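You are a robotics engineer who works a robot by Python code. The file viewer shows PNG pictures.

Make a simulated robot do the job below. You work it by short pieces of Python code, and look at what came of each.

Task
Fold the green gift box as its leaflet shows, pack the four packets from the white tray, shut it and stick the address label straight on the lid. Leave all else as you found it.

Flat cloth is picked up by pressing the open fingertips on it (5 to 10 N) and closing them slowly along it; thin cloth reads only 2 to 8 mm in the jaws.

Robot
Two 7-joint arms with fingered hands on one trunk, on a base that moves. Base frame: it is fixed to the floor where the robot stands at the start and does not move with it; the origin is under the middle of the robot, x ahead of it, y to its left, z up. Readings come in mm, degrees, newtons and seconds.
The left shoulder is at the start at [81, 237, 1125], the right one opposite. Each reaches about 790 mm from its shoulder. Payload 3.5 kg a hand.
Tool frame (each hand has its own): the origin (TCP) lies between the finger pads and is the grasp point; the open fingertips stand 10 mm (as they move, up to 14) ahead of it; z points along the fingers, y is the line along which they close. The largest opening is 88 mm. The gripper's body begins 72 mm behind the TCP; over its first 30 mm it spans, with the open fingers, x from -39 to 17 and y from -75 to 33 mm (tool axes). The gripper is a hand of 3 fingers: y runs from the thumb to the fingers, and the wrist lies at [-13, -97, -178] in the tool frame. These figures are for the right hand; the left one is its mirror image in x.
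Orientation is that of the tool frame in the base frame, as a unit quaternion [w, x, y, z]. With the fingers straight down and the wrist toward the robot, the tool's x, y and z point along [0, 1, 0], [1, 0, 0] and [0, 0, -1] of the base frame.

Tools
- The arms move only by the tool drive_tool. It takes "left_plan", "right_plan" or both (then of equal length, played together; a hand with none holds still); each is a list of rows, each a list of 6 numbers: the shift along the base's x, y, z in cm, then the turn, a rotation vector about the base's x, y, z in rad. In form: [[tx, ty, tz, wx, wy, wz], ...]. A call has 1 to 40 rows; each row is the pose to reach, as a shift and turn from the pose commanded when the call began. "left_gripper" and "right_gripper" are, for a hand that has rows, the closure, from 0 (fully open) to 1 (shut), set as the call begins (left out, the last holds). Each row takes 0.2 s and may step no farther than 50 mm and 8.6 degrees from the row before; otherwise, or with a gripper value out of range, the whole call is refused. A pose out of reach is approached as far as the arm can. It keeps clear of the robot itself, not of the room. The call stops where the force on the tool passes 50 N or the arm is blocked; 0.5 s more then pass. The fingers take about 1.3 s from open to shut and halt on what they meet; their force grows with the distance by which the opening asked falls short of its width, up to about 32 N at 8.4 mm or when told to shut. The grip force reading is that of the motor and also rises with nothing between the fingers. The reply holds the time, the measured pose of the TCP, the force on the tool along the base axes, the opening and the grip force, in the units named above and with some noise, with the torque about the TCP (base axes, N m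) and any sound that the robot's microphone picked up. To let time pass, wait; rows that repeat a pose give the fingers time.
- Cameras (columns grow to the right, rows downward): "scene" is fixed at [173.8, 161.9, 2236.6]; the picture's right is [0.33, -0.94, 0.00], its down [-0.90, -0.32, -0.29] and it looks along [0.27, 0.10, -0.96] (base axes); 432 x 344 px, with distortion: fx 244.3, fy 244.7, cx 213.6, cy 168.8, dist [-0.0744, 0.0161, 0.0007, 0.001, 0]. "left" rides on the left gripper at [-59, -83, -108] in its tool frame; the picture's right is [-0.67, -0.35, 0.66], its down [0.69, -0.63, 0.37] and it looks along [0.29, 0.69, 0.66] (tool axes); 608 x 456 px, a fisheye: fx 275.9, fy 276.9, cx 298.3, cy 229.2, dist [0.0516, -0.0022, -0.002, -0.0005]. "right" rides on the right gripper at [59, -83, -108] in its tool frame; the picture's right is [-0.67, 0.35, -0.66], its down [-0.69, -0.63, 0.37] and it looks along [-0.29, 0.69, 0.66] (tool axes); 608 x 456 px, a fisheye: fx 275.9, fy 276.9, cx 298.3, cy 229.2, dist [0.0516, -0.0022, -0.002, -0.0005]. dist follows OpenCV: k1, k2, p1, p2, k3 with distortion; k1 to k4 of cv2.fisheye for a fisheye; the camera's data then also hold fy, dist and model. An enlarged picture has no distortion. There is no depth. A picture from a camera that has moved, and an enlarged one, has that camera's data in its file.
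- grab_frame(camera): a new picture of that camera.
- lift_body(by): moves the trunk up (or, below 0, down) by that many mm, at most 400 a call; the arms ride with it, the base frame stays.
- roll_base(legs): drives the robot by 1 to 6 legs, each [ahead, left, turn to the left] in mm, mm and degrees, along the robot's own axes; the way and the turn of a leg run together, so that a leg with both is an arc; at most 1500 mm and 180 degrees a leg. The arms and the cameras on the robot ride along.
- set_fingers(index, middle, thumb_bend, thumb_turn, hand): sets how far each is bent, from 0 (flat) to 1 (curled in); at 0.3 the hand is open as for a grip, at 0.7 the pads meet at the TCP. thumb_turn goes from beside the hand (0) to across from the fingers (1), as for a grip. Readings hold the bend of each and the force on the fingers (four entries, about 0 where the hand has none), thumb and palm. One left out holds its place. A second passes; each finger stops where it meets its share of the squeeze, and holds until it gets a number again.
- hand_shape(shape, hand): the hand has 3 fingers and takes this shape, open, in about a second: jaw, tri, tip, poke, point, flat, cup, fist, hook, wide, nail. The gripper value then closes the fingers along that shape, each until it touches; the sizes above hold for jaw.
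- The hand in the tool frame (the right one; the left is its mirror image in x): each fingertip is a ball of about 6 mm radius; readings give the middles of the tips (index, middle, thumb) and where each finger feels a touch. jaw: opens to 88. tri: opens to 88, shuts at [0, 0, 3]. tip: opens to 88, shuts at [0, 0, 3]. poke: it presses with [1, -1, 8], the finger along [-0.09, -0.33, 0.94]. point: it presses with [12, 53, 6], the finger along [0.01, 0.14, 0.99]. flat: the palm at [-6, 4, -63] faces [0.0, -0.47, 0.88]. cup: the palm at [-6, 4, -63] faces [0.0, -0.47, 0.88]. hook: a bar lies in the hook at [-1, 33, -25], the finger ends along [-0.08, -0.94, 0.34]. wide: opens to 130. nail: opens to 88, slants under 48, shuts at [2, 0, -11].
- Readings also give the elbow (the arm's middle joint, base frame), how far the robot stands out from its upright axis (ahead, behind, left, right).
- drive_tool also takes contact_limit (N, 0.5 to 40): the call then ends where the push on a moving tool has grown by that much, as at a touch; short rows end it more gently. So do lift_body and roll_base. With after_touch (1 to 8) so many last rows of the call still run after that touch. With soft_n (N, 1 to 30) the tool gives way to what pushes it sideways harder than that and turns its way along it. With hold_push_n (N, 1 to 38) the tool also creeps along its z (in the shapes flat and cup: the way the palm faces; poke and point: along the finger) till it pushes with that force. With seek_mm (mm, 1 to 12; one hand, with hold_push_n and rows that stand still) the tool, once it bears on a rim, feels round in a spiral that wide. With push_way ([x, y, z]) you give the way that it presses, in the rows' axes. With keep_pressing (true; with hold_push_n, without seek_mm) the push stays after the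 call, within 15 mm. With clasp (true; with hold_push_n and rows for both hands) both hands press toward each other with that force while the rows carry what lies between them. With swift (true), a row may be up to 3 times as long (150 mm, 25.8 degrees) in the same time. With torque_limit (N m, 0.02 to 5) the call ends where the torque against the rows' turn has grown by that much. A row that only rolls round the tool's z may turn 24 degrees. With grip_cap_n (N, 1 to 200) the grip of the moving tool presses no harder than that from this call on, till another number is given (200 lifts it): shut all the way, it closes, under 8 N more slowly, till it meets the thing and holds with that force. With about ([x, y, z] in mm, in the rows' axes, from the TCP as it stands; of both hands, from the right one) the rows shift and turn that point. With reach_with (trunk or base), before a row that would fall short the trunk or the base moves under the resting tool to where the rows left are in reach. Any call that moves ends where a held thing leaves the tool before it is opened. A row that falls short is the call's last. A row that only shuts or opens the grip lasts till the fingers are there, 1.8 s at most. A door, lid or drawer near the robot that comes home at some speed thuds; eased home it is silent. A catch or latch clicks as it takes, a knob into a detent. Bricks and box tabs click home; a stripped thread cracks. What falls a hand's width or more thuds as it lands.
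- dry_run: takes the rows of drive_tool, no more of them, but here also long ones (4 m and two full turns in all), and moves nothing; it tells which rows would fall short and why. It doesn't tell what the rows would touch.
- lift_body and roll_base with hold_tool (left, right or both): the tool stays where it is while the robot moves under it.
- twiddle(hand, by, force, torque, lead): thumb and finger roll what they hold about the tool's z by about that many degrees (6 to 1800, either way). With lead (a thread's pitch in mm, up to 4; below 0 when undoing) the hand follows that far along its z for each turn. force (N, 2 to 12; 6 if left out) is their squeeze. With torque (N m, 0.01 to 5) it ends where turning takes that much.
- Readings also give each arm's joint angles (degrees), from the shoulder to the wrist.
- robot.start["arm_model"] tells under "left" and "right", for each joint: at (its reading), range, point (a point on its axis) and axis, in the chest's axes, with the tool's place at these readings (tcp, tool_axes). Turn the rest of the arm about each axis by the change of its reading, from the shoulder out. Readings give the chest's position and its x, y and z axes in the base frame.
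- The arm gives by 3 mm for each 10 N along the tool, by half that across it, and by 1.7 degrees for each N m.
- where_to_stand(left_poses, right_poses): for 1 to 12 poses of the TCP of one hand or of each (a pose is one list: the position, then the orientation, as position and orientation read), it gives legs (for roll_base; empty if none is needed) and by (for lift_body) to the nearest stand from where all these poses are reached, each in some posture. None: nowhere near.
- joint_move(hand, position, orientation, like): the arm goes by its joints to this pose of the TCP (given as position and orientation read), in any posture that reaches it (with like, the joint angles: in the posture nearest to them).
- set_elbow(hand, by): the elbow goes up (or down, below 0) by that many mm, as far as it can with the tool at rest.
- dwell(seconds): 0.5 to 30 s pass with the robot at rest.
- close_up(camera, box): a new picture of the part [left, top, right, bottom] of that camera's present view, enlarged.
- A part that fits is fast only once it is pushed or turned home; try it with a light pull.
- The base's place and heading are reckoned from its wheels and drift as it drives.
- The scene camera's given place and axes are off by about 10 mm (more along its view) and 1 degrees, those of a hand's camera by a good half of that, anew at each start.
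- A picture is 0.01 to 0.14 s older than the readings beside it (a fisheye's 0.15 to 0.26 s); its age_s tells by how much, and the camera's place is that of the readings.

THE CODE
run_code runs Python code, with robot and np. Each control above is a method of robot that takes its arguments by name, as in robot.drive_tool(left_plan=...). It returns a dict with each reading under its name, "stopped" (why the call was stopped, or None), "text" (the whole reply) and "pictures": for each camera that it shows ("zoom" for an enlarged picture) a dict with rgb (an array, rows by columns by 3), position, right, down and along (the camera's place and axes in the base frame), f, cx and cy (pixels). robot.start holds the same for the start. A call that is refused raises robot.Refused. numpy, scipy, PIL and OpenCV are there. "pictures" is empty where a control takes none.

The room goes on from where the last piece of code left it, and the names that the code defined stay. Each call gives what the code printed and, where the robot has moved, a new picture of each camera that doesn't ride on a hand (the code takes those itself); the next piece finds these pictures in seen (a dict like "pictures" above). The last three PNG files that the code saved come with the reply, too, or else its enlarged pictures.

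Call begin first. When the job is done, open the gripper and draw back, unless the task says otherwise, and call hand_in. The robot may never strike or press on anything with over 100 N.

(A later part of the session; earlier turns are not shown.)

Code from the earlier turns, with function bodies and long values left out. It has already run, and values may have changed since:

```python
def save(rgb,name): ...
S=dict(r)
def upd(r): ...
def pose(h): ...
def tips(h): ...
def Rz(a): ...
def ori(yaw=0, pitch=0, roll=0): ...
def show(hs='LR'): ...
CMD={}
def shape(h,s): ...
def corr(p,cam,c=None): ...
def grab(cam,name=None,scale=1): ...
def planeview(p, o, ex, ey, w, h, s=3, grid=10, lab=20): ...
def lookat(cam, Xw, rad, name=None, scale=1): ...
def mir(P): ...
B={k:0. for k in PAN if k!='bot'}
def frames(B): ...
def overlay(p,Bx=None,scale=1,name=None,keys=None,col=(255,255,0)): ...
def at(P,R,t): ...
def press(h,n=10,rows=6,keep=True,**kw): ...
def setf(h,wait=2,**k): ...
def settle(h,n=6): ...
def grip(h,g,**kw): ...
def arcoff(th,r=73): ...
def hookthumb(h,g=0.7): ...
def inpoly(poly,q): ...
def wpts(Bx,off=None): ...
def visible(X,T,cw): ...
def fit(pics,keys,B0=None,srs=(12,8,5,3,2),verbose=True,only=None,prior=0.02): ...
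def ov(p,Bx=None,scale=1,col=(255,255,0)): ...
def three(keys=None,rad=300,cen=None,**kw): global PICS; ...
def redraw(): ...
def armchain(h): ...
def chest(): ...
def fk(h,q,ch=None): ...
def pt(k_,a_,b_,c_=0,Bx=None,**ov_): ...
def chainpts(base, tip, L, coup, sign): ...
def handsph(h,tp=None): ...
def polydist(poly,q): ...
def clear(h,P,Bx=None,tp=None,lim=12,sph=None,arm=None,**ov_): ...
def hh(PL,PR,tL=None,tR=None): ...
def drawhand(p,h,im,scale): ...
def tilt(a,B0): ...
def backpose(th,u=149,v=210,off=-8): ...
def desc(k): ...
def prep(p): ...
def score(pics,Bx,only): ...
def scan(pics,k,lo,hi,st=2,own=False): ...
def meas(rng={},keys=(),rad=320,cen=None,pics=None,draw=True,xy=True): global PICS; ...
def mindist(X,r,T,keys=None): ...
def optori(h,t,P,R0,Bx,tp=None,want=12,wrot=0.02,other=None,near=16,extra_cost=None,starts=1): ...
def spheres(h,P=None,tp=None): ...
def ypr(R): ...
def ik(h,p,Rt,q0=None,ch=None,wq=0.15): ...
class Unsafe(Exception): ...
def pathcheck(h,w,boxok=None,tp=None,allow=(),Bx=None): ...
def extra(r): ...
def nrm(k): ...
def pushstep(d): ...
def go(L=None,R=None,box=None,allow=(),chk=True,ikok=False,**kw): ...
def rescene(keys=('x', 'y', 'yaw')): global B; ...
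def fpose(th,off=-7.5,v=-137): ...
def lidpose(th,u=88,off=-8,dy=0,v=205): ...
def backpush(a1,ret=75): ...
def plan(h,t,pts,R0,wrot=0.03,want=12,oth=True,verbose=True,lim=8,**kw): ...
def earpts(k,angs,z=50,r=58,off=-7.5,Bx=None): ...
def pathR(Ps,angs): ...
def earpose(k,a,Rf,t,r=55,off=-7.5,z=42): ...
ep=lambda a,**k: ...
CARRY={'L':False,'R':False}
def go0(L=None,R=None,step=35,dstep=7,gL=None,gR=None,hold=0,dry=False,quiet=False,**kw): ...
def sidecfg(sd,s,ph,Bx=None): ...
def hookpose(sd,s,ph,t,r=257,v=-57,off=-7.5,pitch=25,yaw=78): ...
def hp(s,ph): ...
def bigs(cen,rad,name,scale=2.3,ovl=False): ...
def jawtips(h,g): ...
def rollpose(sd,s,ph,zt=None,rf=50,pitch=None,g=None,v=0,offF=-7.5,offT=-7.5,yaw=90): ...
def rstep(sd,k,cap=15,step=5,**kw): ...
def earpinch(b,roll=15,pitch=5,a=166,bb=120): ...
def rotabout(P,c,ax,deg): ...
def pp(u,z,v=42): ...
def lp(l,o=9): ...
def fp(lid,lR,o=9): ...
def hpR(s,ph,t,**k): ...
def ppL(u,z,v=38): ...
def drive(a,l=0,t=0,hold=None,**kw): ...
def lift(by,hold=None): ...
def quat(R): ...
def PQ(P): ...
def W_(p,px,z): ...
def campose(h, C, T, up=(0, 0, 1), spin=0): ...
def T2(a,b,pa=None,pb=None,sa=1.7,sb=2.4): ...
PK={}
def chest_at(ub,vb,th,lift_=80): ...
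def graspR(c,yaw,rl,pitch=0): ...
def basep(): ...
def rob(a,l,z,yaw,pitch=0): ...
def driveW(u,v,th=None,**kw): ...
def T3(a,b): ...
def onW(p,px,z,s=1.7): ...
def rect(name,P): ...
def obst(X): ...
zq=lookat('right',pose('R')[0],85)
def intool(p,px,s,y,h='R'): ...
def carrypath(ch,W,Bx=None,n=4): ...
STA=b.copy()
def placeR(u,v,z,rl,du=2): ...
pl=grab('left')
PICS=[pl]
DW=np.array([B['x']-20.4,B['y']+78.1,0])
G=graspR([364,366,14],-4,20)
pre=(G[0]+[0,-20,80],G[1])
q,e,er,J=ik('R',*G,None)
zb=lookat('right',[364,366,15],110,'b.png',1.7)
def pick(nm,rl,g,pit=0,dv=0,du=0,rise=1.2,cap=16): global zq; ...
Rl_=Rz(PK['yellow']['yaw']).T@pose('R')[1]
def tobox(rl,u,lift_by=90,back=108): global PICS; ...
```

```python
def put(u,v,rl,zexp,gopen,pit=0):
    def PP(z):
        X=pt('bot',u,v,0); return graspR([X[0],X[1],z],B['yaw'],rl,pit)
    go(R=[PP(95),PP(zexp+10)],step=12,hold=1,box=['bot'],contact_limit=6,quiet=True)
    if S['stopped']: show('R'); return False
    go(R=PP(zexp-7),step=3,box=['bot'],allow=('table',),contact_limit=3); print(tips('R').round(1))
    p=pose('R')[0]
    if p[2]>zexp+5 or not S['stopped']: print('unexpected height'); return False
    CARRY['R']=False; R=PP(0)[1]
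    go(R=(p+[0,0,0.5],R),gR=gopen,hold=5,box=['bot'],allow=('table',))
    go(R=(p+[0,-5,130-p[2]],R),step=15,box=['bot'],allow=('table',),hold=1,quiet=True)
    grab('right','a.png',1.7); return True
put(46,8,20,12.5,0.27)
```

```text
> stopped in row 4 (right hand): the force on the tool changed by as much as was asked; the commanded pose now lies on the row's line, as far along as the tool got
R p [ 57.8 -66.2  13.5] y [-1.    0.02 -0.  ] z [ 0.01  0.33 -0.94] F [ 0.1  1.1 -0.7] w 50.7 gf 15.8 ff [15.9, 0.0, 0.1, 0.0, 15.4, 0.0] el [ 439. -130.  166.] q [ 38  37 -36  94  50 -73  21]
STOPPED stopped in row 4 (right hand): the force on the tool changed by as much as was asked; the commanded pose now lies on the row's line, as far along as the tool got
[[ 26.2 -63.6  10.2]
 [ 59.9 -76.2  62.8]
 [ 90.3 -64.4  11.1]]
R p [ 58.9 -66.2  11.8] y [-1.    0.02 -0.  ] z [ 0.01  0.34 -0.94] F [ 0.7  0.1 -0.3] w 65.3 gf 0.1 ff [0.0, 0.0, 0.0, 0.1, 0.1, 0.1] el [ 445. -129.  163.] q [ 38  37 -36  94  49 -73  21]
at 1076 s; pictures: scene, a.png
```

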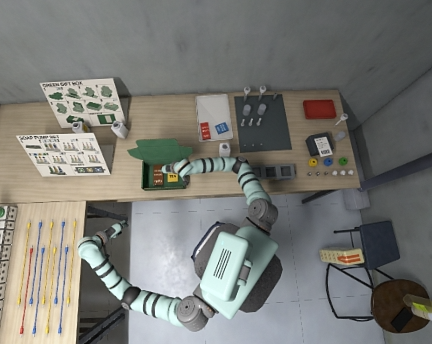

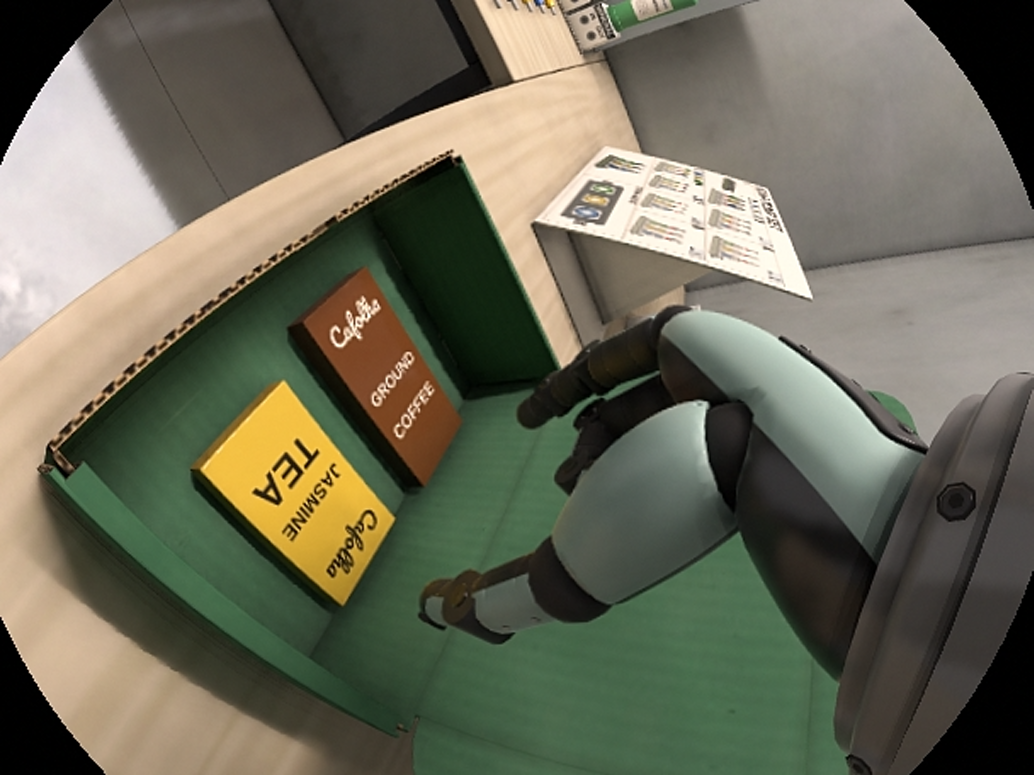

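```python
def totray():
    go(R=[graspR([150,-100,200],0,20),graspR([240,-85,240],0,15),graspR([280,64,250],0,10)],gR=0.2,step=28,hold=1,quiet=True)
    driveW(STA[0]+5,STA[1]-5,contact_limit=8)
    global PICS,DW; PICS=[grab('left')]
    meas({'x':(0,25,1),'y':(-92,-68,1)},['b','lid'],pics=PICS,draw=False)
    DW=np.array([B['x']-20.4,B['y']+78.1,0]); print(DW)
totray()
for nm,c,yaw in (('red',[261,204,12],7),('blue',[364,217,12],19),('blue',[364,217,12],-71)):
  for rl in (0,10):
    for pit in (0,-10):
        P=graspR(c,yaw,rl,pit); q,e,er,J=ik('R',*P,None)
        print(nm,yaw,rl,pit,round(e),round(np.linalg.norm(J[5]-J[1])),q.round(),J[3].round(),[(k,v) for k,v in clear('R',P,arm=J,lim=60).items() if not k.startswith(('tray','table'))][:3])
```

```text
base (array([ 363.99, -471.41]), 50.55)
 scan x 15.0 82.1 med 61.3
 scan y -73.0 82.3 med 58.5
{'x': 15.6, 'y': -78.1, 'yaw': -0.5, 'b': 84.1, 'lid': -1.1} n 402 med 0.7
[-4.76 -0.05  0.  ]
red 7 0 0 0 530 [ 28.  49.  -0.  63. 104. -89. -35.] [520.  -7. 189.] [('botR:fore', 27), ('botR:cam', 51)]
red 7 0 -10 0 530 [ 33.  50.  -7.  63.  99. -93. -27.] [507.   3. 203.] [('botR:fore', 27), ('botR:cam', 52)]
red 7 10 0 0 502 [ 22.  49.   0.  75.  95. -79. -37.] [546. -20. 178.] [('botR:fore', 24), ('botR:cam', 32)]
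red 7 10 -10 0 500 [ 26.  52.  -7.  75.  90. -83. -26.] [535.  -7. 193.] [('botR:fore', 23), ('botR:cam', 30)]
blue 19 0 0 0 545 [  23.   53.    9.   56.  116. -106.  -50.] [555.  -7. 201.] [('pegs:cam', 38), ('pegs:flange', 50), ('pegs:wrist', 58)]
blue 19 0 -10 0 534 [  24.   56.    2.   61.  110. -104.  -44.] [557.  -3. 208.] []
blue 19 10 0 0 519 [ 15.  52.  13.  68. 110. -96. -56.] [584. -29. 184.] [('pegs:cam', 41), ('pegs:flange', 43), ('pegs:wrist', 51)]
blue 19 10 -10 0 505 [ 15.  56.   6.  74. 103. -92. -48.] [590. -22. 196.] []
blue -71 0 0 0 433 [  5.  45.  12.  97.  51. -84.  54.] [605. -74. 146.] [('botR:cam', 15), ('botR:fore', 21), ('botR:wrist', 28)]
blue -71 0 -10 0 457 [ 10.  54.   4.  90.  65. -89.  59.] [604. -38. 183.] [('botR:cam', 37), ('botR:fore', 43), ('botR:wrist', 57)]
blue -71 10 0 0 430 [  7.  48.   4.  98.  46. -90.  60.] [599. -61. 155.] [('botR:fore', 6), ('botR:wrist', 15), ('botR:cam', 20)]
blue -71 10 -10 0 454 [ 13.  54.  -2.  91.  60. -97.  65.] [590. -29. 186.] [('botR:fore', 26), ('botR:cam', 41), ('botR:wrist', 45)]
at 1082 s; pictures: scene
```

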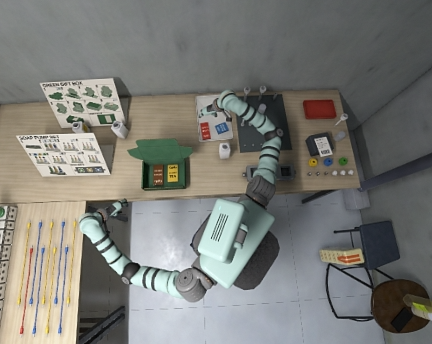

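```python
go(R=[graspR([270,195,180],7,3),graspR([262,200,95],7,3)],step=22,hold=2)
r=upd(robot.set_elbow(hand='right',by=50)); CMD.clear(); extra(r); show('R')
G=graspR([261,204,12],7,3); q,e,er,J=ik('R',*G,None); print(clear('R',G,arm=J,lim=60))
zb=lookat('right',[262,204,15],110,'b.png',1.7)
```

```text
R p [262.  200.1  96.6] y [-0.99 -0.12 -0.  ] z [-0.    0.05 -1.  ] F [0.3 0.6 0.8] w 70.8 gf 0.0 ff [0.0, 0.0, 0.0, 0.1, 0.0, 0.0] el [547.   4. 216.] q [ 27  56   2  77 108 -95 -22]
R p [262.1 200.3  96.6] y [-0.99 -0.12 -0.  ] z [-0.    0.05 -1.  ] F [0.  1.1 1. ] w 70.8 gf 0.1 ff [0.0, 0.1, 0.0, 0.0, 0.0, 0.0] el [569.  18. 268.] q [ 29  69 -16  78 117 -78 -27]
{'tray:thT': -7, 'tray:ix': -6, 'tray:ixT': -6, 'tray:th': -4, 'table:ixT': 3, 'table:thT': 3, 'tray:mid': 9, 'tray:midT': 12, 'table:ix': 16, 'table:th': 18, 'tray:thb': 30, 'table:mid': 31, 'table:midT': 34, 'botR:cam': 45, 'botR:fore': 49, 'table:thb': 52, 'tray:palm': 52}
at 1086 s; pictures: scene, b.png
```

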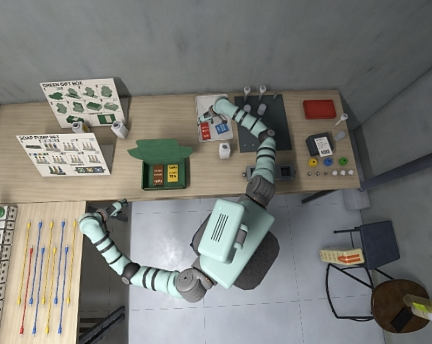

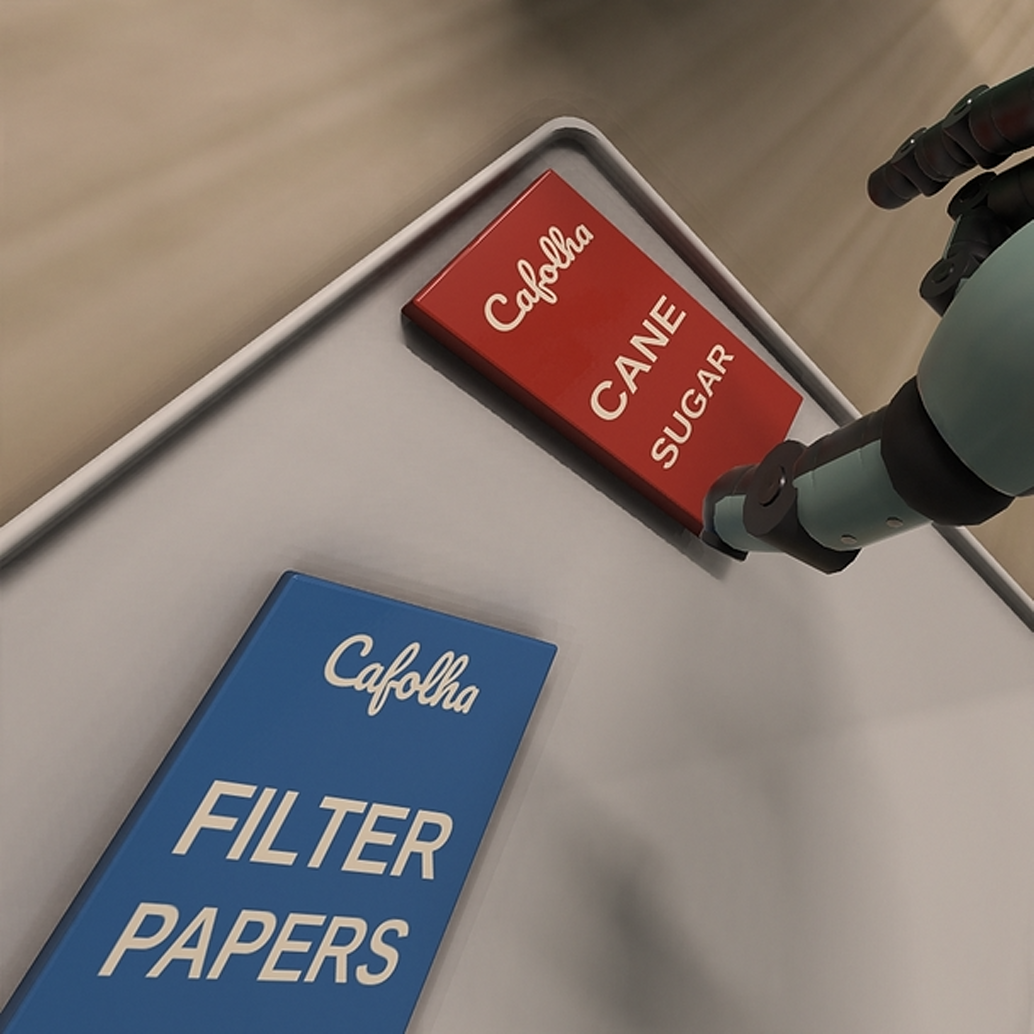

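```python
for z in (14,17):
    NL,NR,FL=[onW(zb,p,z) for p in((551,169),(413,302),(804,399))]; rect('red',[FL,FL+NR-NL,NR,NL]); print(NL.round(1),FL.round(1))
for p in ((620,165),(700,255),(790,347),(850,408),(1000,570)): print('rim',onW(zb,p,12).round(1))
```

```text
red [258.5 199.1  14. ] 50.5 112.2 6.4 6.6
[239.9 140.5  14. ] [227. 252.  14.]
red [260.  198.2  17. ] 49.7 110.5 6.4 6.6
[241.6 140.6  17. ] [228.9 250.3  17. ]
rim [220.  152.2  12. ]
rim [219.4 191.4  12. ]
rim [216.2 237.7  12. ]
rim [213.7 271.5  12. ]
rim [209.7 370.6  12. ]
at 1086 s; pictures: none, as the robot has not moved
```

```python
NL,NR,FL=[onW(zb,p,16) for p in((551,169),(413,302),(804,399))]; rect('red',[FL,FL+NR-NL,NR,NL])
pick('red',3,0.32,dv=-4,du=4.0,rise=0.8)
```

```text
red [259.5 198.5  16. ] 50.0 111.0 6.4 6.6
R p [262.5 194.1  30. ] y [-0.99 -0.12  0.01] z [-0.01  0.05 -1.  ] F [-0.6 -0.2  1.3] w 60.5 gf 0.1 ff [0.0, 0.1, 0.1, 0.1, 0.1, 0.0] el [565.   5. 229.] q [ 25  62 -16  74 112 -72 -34]
  > stopped in row 6 (right hand): the force on the tool changed by as much as was asked; the commanded pose now lies on the row's line, as far along as the tool got
[[224.6 189.5   9.2]
 [262.7 198.8  54.5]
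 [296.7 198.6  10.3]] [[-4.2, 42.1, 1.4], None, [3.5, -41.3, 9.4]]
R p [260.3 194.1  13.7] y [-0.99 -0.11 -0.  ] z [-0.    0.05 -1.  ] F [-0.4  0.2  0.5] w 42.5 gf 15.8 ff [15.6, 0.0, 0.0, 0.0, 15.1, 0.0] el [560.   5. 223.] q [ 26  60 -17  72 110 -71 -36]
[[-0.5, 27.7, 2.6], [-6.8, -2.8, -49.2], [0.3, -29.0, 2.9]]
R p [260.9 194.1  54. ] y [-0.99 -0.11 -0.  ] z [-0.    0.05 -1.  ] F [ 0.5 -0.3 -0.5] w 42.5 gf 16.0 ff [15.1, 0.0, 0.0, 0.0, 15.1, 0.0] el [567.   9. 247.] q [ 26  65 -16  76 113 -74 -30]
at 1095 s; pictures: scene, a.png, b.png
```

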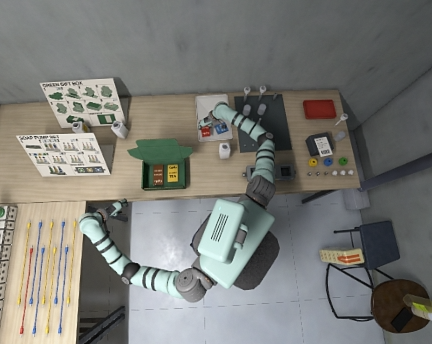

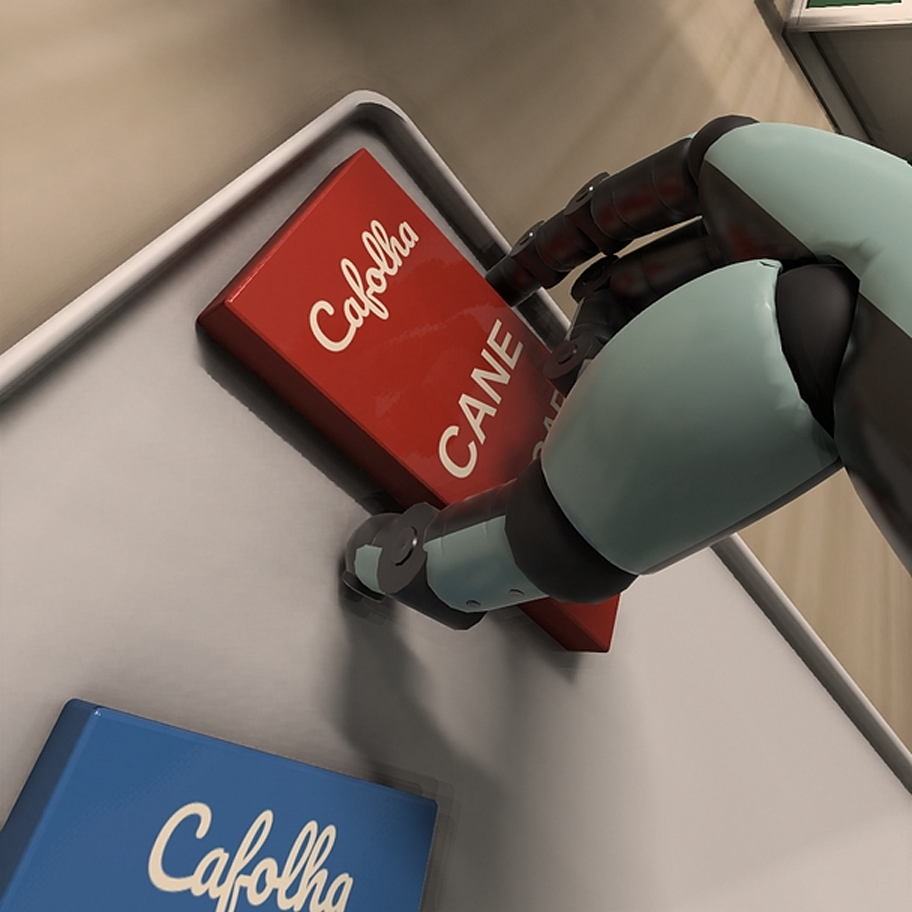

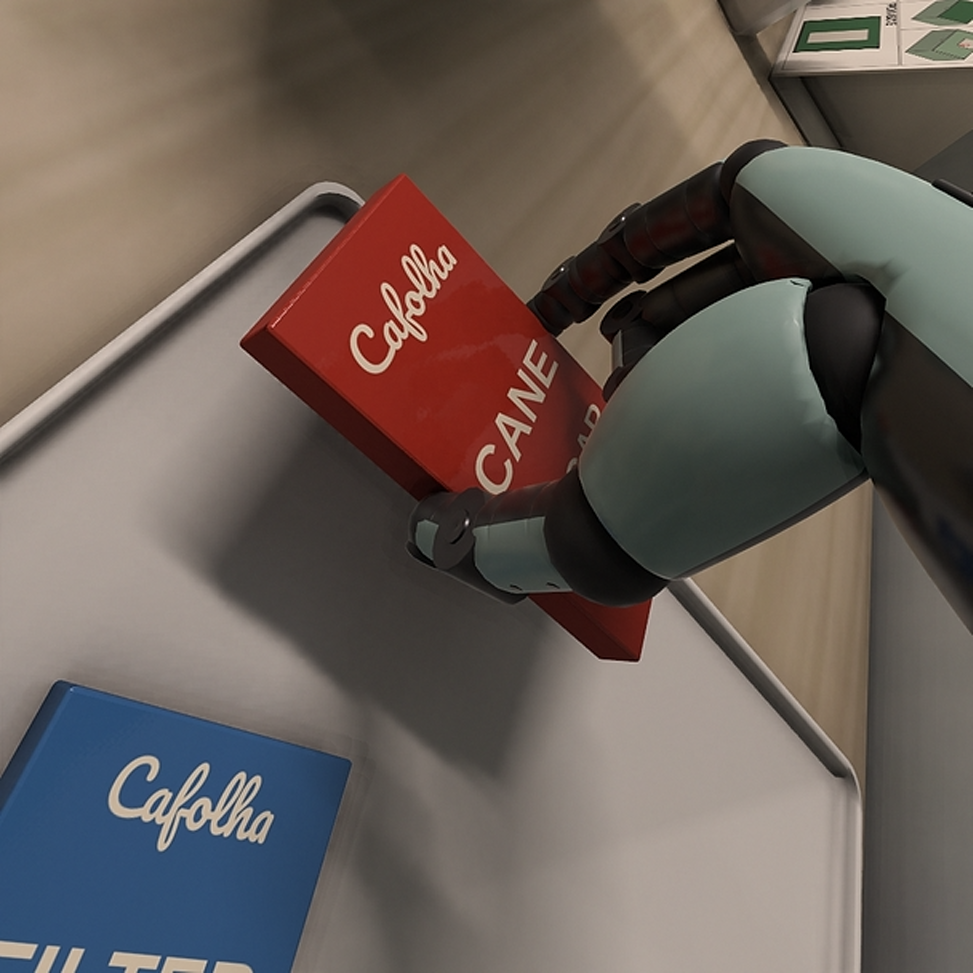

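```python
Rl_=Rz(PK['red']['yaw']).T@pose('R')[1]
for px in ((269,330),(241,344),(640,660),(600,657)): print((Rl_@intool(zq,px,1.6,-24.5)).round(1))
tobox(3,-38,lift_by=0,back=100)
for z in (60,28): print(z,clear('R',placeR(-40,5,z,3,0),lim=20))
zs=bigs(pt('bot',0,0,20),150,'b.png')
```

```text
[ 24.4 -50.6   5.5]
[ 24.5 -51.1  -4.7]
[24.6 57.1  3.9]
[24.6 56.9 -7.3]
base (array([ 368.69, -566.34]), 50.349999999999994)
R p [-21.2 -78.8 130.9] y [-1.  0. -0.] z [ 0.    0.05 -1.  ] F [ 1.1 -0.7 -1.6] w 41.4 gf 16.6 ff [16.1, 0.0, 0.1, 0.0, 16.0, 0.0] el [361. -91. 262.] q [ 62  39 -42  80  82 -77  24]
 scan x 14.0 72.8 med 60.0
 scan y -72.0 91.5 med 73.0
{'x': 17.6, 'y': -75.6, 'yaw': -0.0, 'b': 81.4, 'lid': 4.6, 'f': 90.0} n 483 med 0.73
60 {}
28 {'bot:ixT': 16, 'bot:thT': 17, 'table:ixT': 19, 'eFL:ix': 20, 'table:thT': 20}
at 1105 s; pictures: scene, a.png, b.png
```

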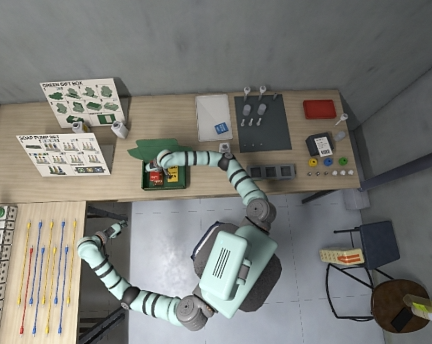

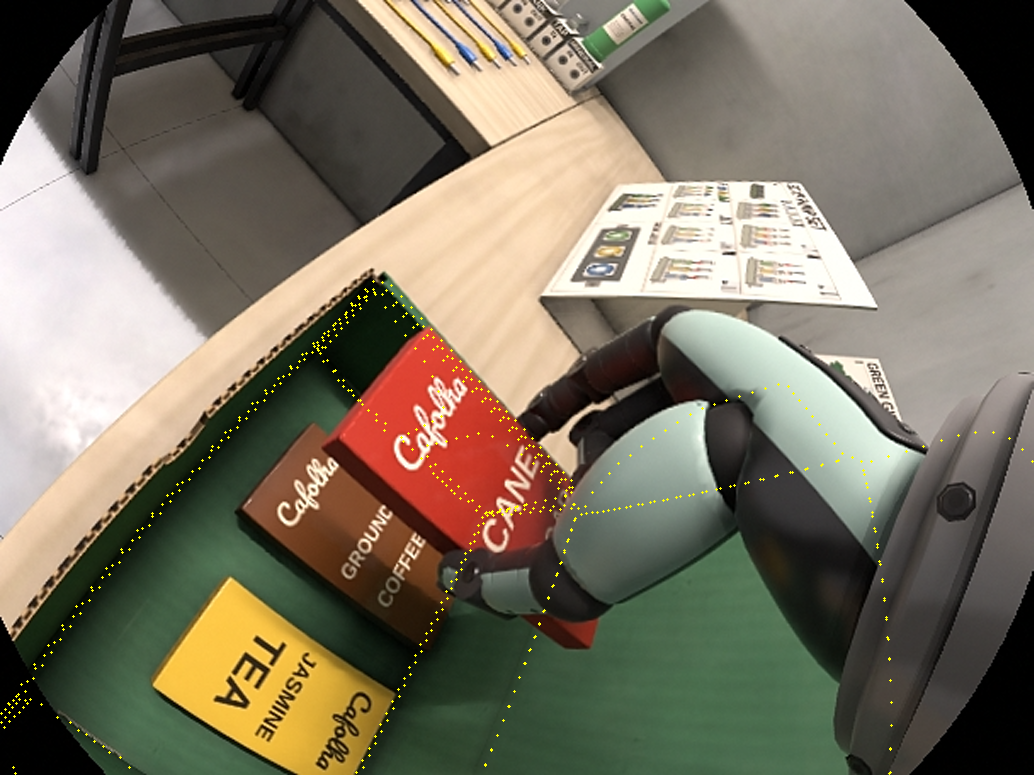

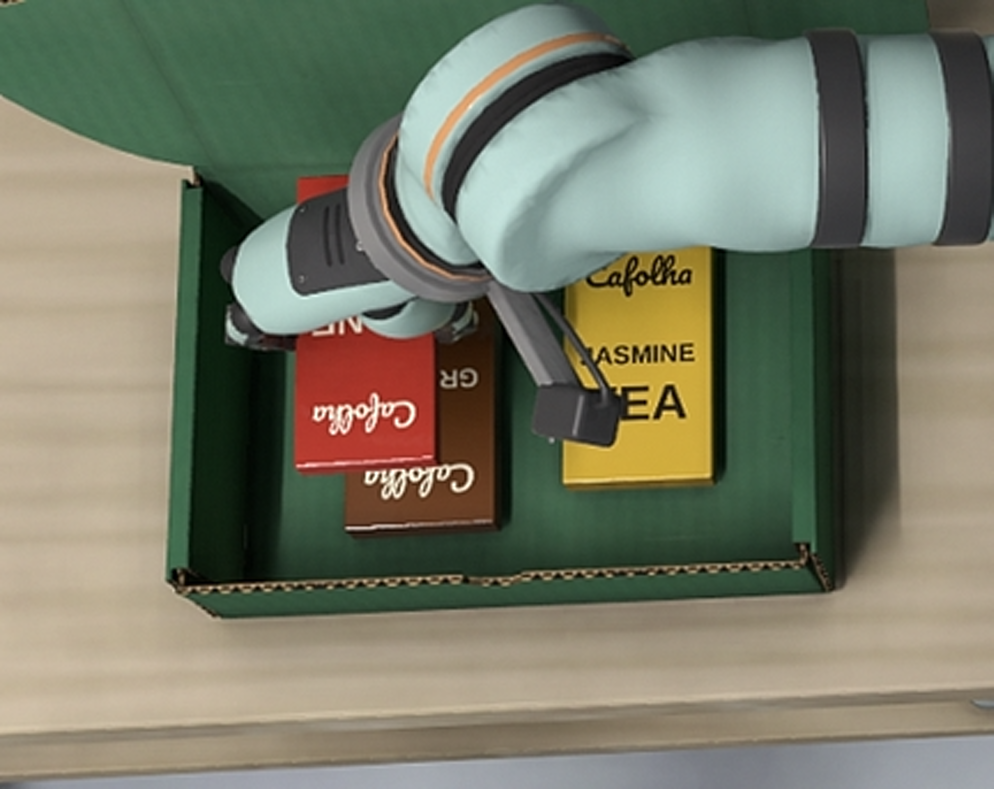

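```python
B.update(b=85.5,lid=-4,f=87.5); B.update(fit(PICS,['x','y','yaw'],srs=(5,4,3,2),prior=0.15))
NR,NL,FR=[onW(PICS[1],p,18.5) for p in((252,514),(325,428),(432,646))]; rect('brownB',[FR+NL-NR,FR,NR,NL])
c=PK['brownB']['c']; loc=Rz(-B['yaw'])@(c-[B['x'],B['y'],0]); print(loc)
put(float(np.clip(loc[0],-43,-37)),4.5,3,24.5,0.36)
```

```text
{'x': 17.3, 'y': -76.6, 'yaw': -0.1} n 461 med 0.88
brownB [-26.9 -60.9  18.5] 58.4 115.1 -1.2 1.0
[-44.3   15.61  18.5 ]
  > stopped in row 4 (right hand): the force on the tool changed by as much as was asked; the commanded pose now lies on the row's line, as far along as the tool got
R p [-24.3 -70.3  28.6] y [-1.  0. -0.] z [ 0.    0.06 -1.  ] F [ 0.6 -0.1 -0.2] w 41.4 gf 15.7 ff [15.9, 0.0, 0.1, 0.0, 16.0, 0.0] el [ 359. -118.  220.] q [ 56  33 -44  69  74 -64  12]
STOPPED stopped in row 4 (right hand): the force on the tool changed by as much as was asked; the commanded pose now lies on the row's line, as far along as the tool got
[[-52.  -69.7  26. ]
 [-21.6 -66.4  78.1]
 [  5.1 -71.5  26.6]]
R p [-24.3 -70.5  28.6] y [-1. -0. -0.] z [ 0.    0.04 -1.  ] F [-0.6  0.3  0. ] w 56.8 gf 0.0 ff [0.0, 0.1, 0.0, 0.0, 0.1, 0.0] el [ 359. -115.  220.] q [ 56  33 -44  68  75 -64  12]
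at 1115 s; pictures: scene, a.png
```

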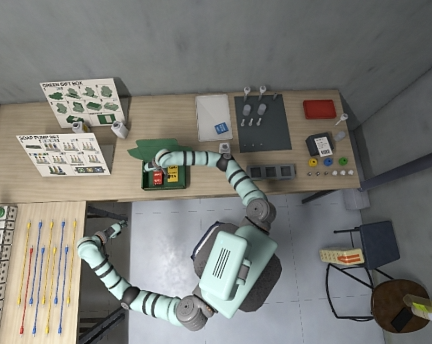

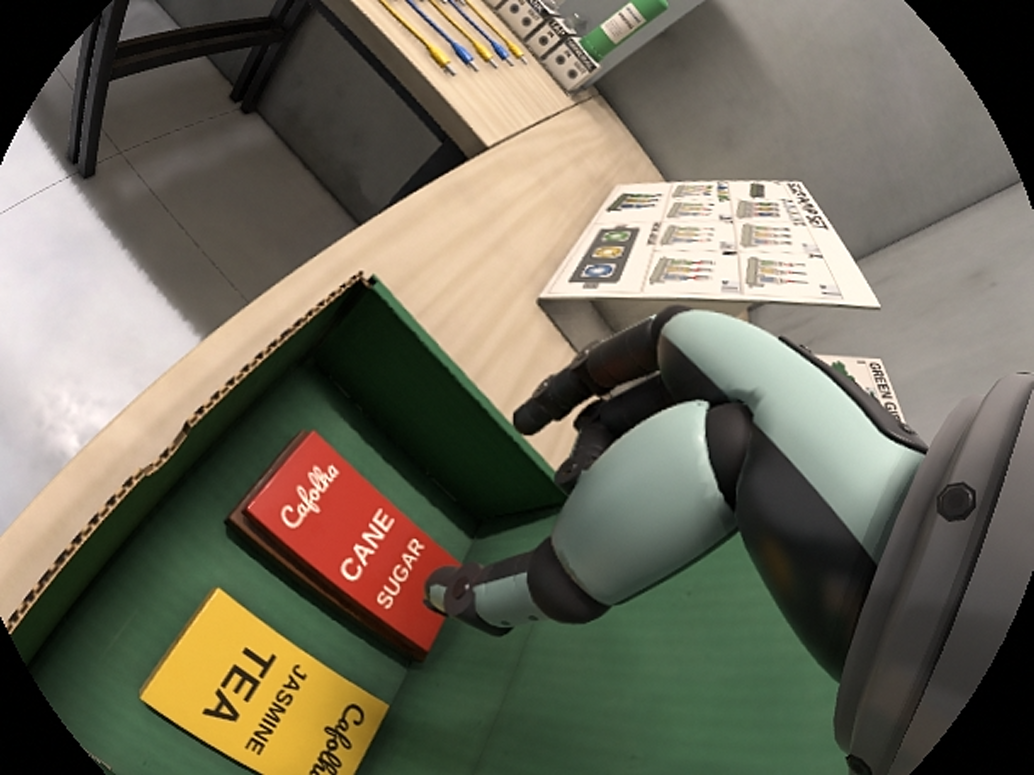

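```python
totray()
go(R=[graspR([345,205,200],17,5),graspR([362,212,100],19,5)],gR=0.0,step=22,hold=2)
G=graspR([364,214,12],19,5); q,e,er,J=ik('R',*G,None); print(np.linalg.norm(J[5]-J[1]),clear('R',G,arm=J,lim=60))
zb=lookat('right',[364,214,15],100,'b.png',1.7)
```

```text
base (array([ 373.53, -470.62]), 50.44999999999999)
 scan x 17.0 66.5 med 35.4
 scan y -74.0 87.3 med 62.3
{'x': 17.4, 'y': -75.4, 'yaw': -0.6, 'b': 84.1, 'lid': -1.2} n 397 med 0.84
[-3.02  2.75  0.  ]
R p [361.7 211.8  98. ] y [-0.95 -0.32 -0.01] z [-0.02  0.08 -1.  ] F [0.7 0.8 0.4] w 85.9 gf 0.1 ff [0.1, 0.0, 0.0, 0.0, 0.0, 0.0] el [626.   6. 297.] q [ 17  78 -11  74 136 -84 -51]
528.6878089827517 {'tray:thT': -7, 'tray:ixT': -6, 'tray:ix': -5, 'tray:th': -2, 'table:ixT': 4, 'table:thT': 5, 'tray:mid': 10, 'tray:midT': 11, 'table:ix': 17, 'table:th': 20, 'tray:thb': 30, 'table:mid': 32, 'table:midT': 33, 'pegs:cam': 43, 'pegs:flange': 48, 'tray:palm': 51, 'table:thb': 52, 'pegs:wrist': 55}
at 1124 s; pictures: scene, b.png
```

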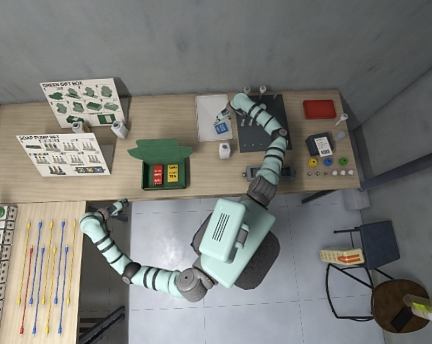

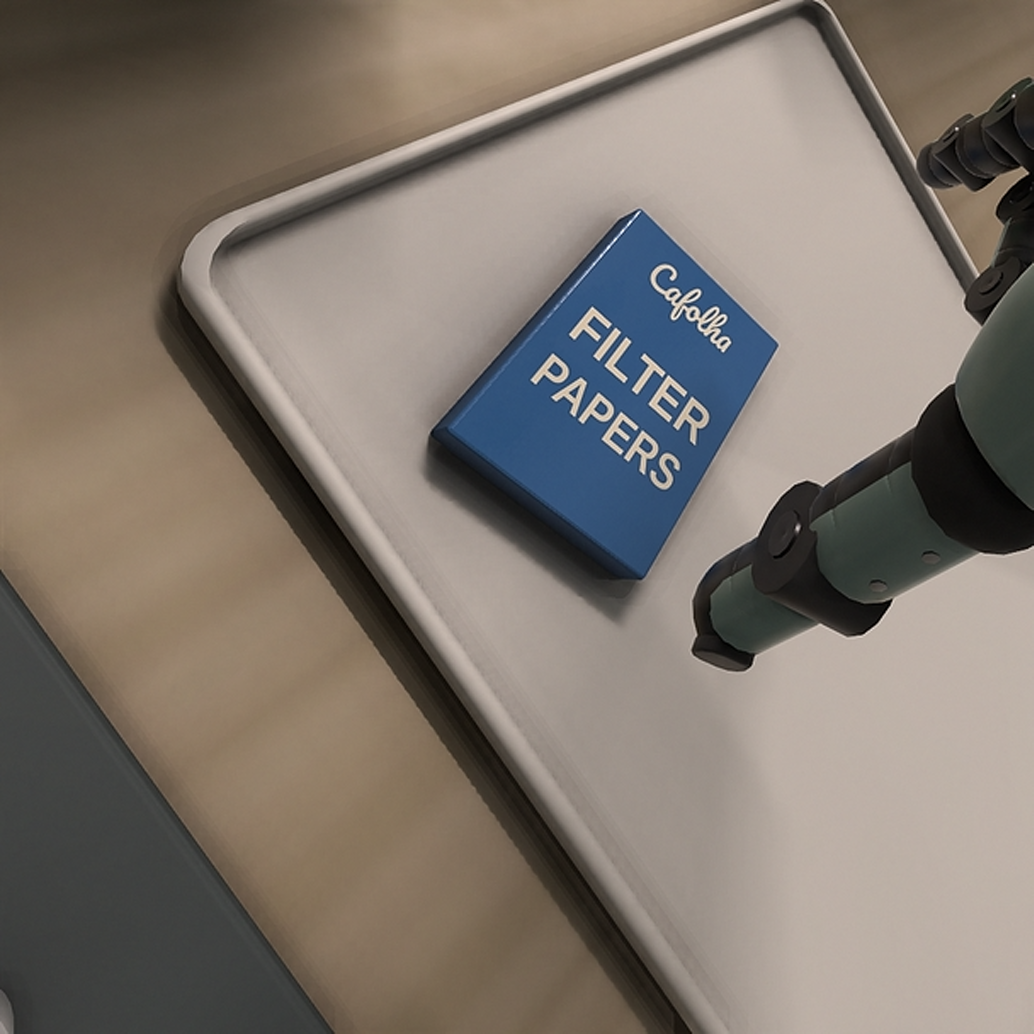

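```python
for z in (14,17): rect('blue',[onW(zb,p,z) for p in((778,344),(642,578),(447,429),(641,209))])
print('rim',onW(zb,(400,590),12),onW(zb,(300,450),12))
rect('blue',[onW(zb,p,16) for p in((778,344),(642,578),(447,429),(641,209))])
pick('blue',5,0.0,du=0.5,rise=0.8)
```

```text
blue [361.6 210.5  14. ] 70.6 58.1 17.8 18.1
blue [363.2 209.8  17. ] 69.5 57.2 17.8 18.1
rim [424.91 215.33  12.  ] [426.3  181.63  12.  ]
blue [362.6 210.1  16. ] 69.9 57.5 17.8 18.1
R p [363.7 206.8  29.6] y [-0.95 -0.31 -0.01] z [-0.02  0.08 -1.  ] F [0.3 0.4 0.4] w 85.9 gf 0.0 ff [0.0, 0.0, 0.0, 0.0, 0.0, 0.1] el [618.  -2. 260.] q [ 16  70 -13  70 130 -79 -57]
  > stopped in row 6 (right hand): the force on the tool changed by as much as was asked; the commanded pose now lies on the row's line, as far along as the tool got
[[316.4 197.   10.5]
 [365.1 216.6  52.1]
 [412.  227.9  11.9]] [None, None, [1.0, -50.9, 7.0]]
R p [362.4 211.6  13.4] y [-0.95 -0.31  0.  ] z [-0.03  0.08 -1.  ] F [0.1 0.5 6.3] w 63.8 gf 16.4 ff [16.6, 0.1, 0.0, 0.1, 17.3, 0.0] el [610.  -3. 245.] q [ 17  68 -13  66 129 -79 -60]
[[-0.2, 37.4, 2.3], [-7.0, -2.9, -47.3], [0.4, -38.7, 3.5]]
R p [360.4 209.7  53. ] y [-0.95 -0.31  0.  ] z [-0.03  0.08 -1.  ] F [ 0.6 -0.3 -0.4] w 63.8 gf 16.1 ff [15.0, 0.0, 0.1, 0.0, 14.9, 0.1] el [619.  -0. 269.] q [ 16  72 -12  72 132 -80 -54]
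at 1133 s; pictures: scene, a.png, b.png
```

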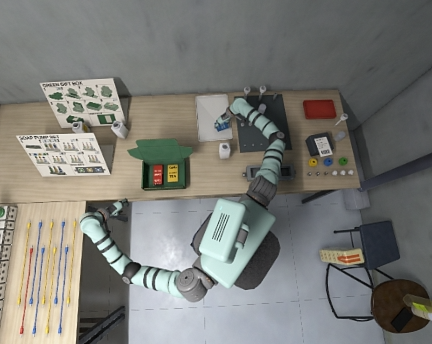

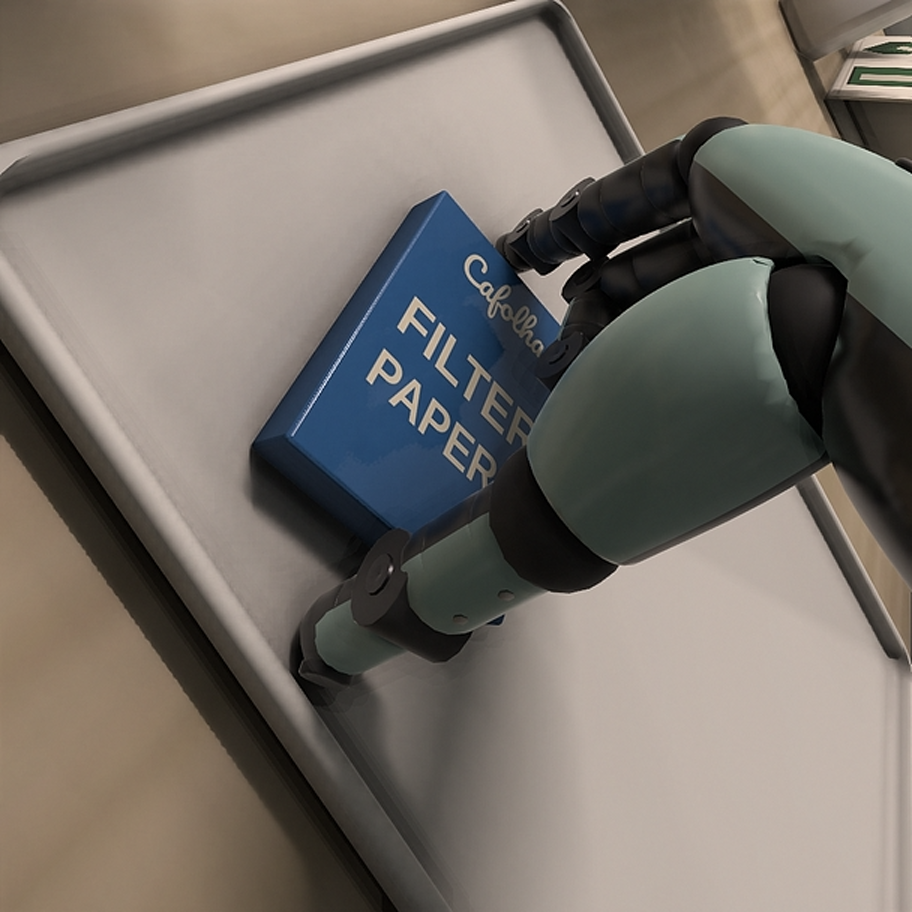

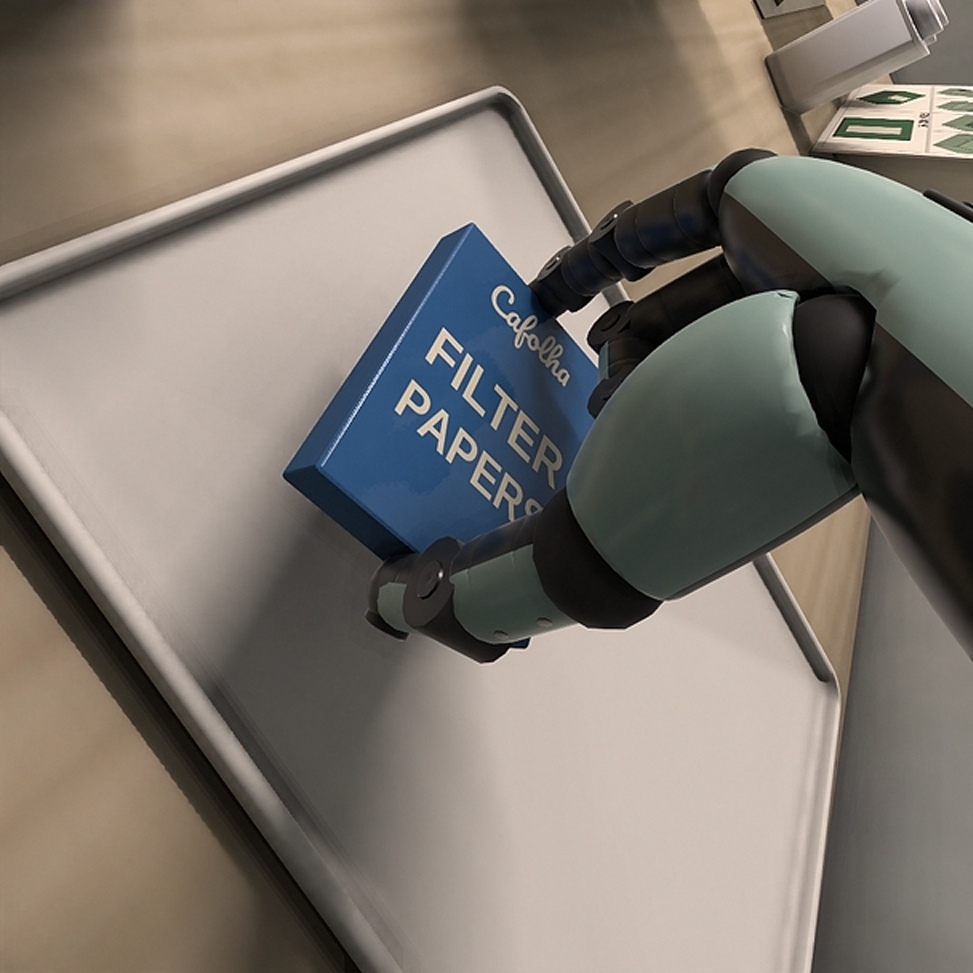

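```python
tobox(5,44,lift_by=0,back=100)
B.update(b=85.5,lid=-4,f=87.5); B.update(fit(PICS,['x','y','yaw'],srs=(5,4,3,2),prior=0.15))
for z in (60,26): print(z,clear('R',placeR(45,12,z,5,0),tp=[[0,44,2],[-7,-3,-42],[0,-44,2]],lim=25))
put(45,12,5,25.5,0.1)
```

```text
base (array([ 376.99, -569.05]), 49.55)
R p [ 61.7 -78.7 127.9] y [-1.  0. -0.] z [ 0.    0.09 -1.  ] F [-0.5 -0.2 -0.1] w 65.0 gf 16.0 ff [15.9, 0.0, 0.1, 0.0, 15.7, 0.0] el [445. -69. 265.] q [ 55  52 -43  99  82 -76  30]
 scan x 17.0 158.9 med 113.9
 scan y -76.0 157.8 med 127.2
{'x': 16.4, 'y': -76.9, 'yaw': -0.9, 'b': 88.2, 'lid': -7.5, 'f': 86.4} n 744 med 0.66
{'x': 16.4, 'y': -77.5, 'yaw': -1.0} n 741 med 0.71
60 {'iR:thT': 17, 'tR:th': 18, 'tR:thT': 18, 'iR:th': 18, 'eBR:thT': 19, 'eBR:th': 21, 'sR:thT': 22, 'sR:th': 23, 'eFR:thT': 25}
26 {'bot:ixT': 15, 'bot:thT': 15, 'iR:thT': 16, 'iR:th': 17, 'table:ixT': 18, 'table:thT': 18, 'eBR:thT': 19, 'eBR:th': 20, 'sR:thT': 21, 'sR:th': 22, 'tR:thb': 23, 'iR:thb': 23, 'eFR:th': 24, 'eFR:thT': 24}
  > stopped in row 5 (right hand): the force on the tool changed by as much as was asked; the commanded pose now lies on the row's line, as far along as the tool got
R p [ 62.9 -66.3  26.4] y [-1.    0.02 -0.  ] z [ 0.    0.09 -1.  ] F [ 1.  -0.2  1.3] w 65.0 gf 15.9 ff [15.7, 0.0, 0.0, 0.1, 15.8, 0.0] el [447. -92. 218.] q [ 46  47 -45  89  72 -63  20]
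STOPPED stopped in row 5 (right hand): the force on the tool changed by as much as was asked; the commanded pose now lies on the row's line, as far along as the tool got
[[ 25.7 -65.4  23.2]
 [ 64.1 -63.4  77.5]
 [102.5 -66.6  22.9]]
R p [ 63.  -66.9  26.5] y [-1.    0.02 -0.  ] z [ 0.    0.09 -1.  ] F [ 0.4 -1.1  0.1] w 77.6 gf 0.1 ff [0.0, 0.0, 0.0, 0.0, 0.0, 0.0] el [447. -92. 218.] q [ 46  47 -45  89  72 -63  20]
at 1152 s; pictures: scene, a.png
```

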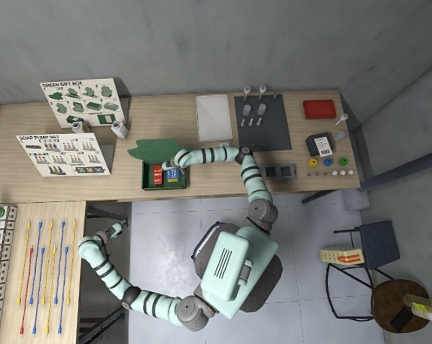

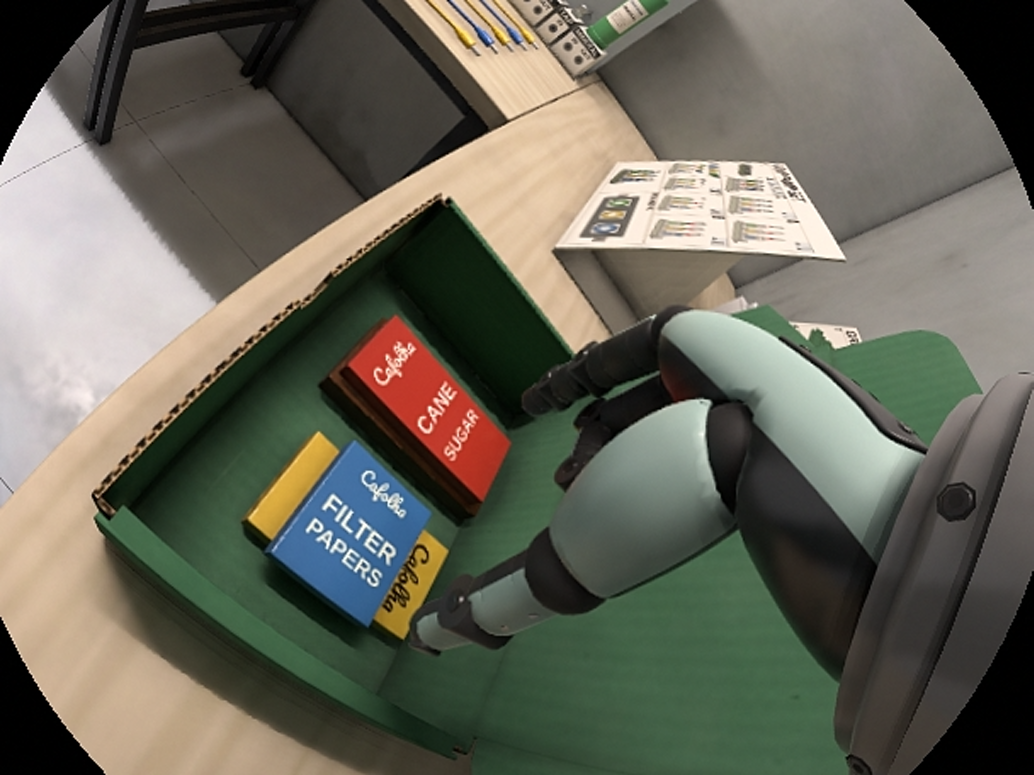

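```python
PLp=rob(420,200,240,-35,20); PRp=rob(430,-200,300,35,20)
go(L=PLp,R=[(np.array([90,-120,220.]),ori(88,10)),PRp],step=30,hold=1)
shape('R','jaw')
lift(75)
b,th=basep(); driveW(b[0],-590,0); driveW(15,-570); show()
bigs([20,-60,100],300,'a.png')
```

```text
L p [ -72.5 -448.2  241.6] y [-0.24  0.91  0.35] z [-0.09  0.34 -0.94] F [-0.1 -1.2 -0.4] w 30.6 gf 0.0 ff [0.0, 0.0, 0.1, 0.0, 0.0, 0.1] el [ -47. -819.  192.] q [ 25  50   1 138  88 -92  44]
R p [ 179.3 -138.4  302.4] y [-0.93  0.09  0.34] z [-0.34  0.03 -0.94] F [ 0.1 -0.  -0.6] w 76.9 gf 0.0 ff [0.1, 0.1, 0.1, 0.0, 0.1, 0.0] el [602. -76. 362.] q [ 38  85 -13 135  93 -62  48]
chest [ 389. -583.  433.] [-0.02  0.02  1.  ] [-359.0, 96.0]
base (array([ 373.67, -586.62]), 2.2499999999999964)
base (array([  27.42, -574.01]), 1.7499999999999964)
L p [-181.4 -160.3  315. ] y [0.52 0.78 0.34] z [ 0.19  0.28 -0.94] F [ 0.4  0.3 -0.3] w 30.6 gf 0.0 ff [0.1, 0.1, 0.0, 0.0, 0.0, 0.0] el [-497. -455.  395.] q [ 32  78 -22 135  78 -58  48]
R p [ 218.2 -140.3  373.3] y [-0.56  0.76  0.34] z [-0.2   0.28 -0.94] F [-0.7 -0.3 -1.6] w 87.1 gf 0.0 ff [0.0, 0.0, 0.0, 0.0, 0.1, 0.1] el [ 545. -428.  466.] q [ 46  89 -29 132  90 -53  46]
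at 1163 s; pictures: scene, a.png
```

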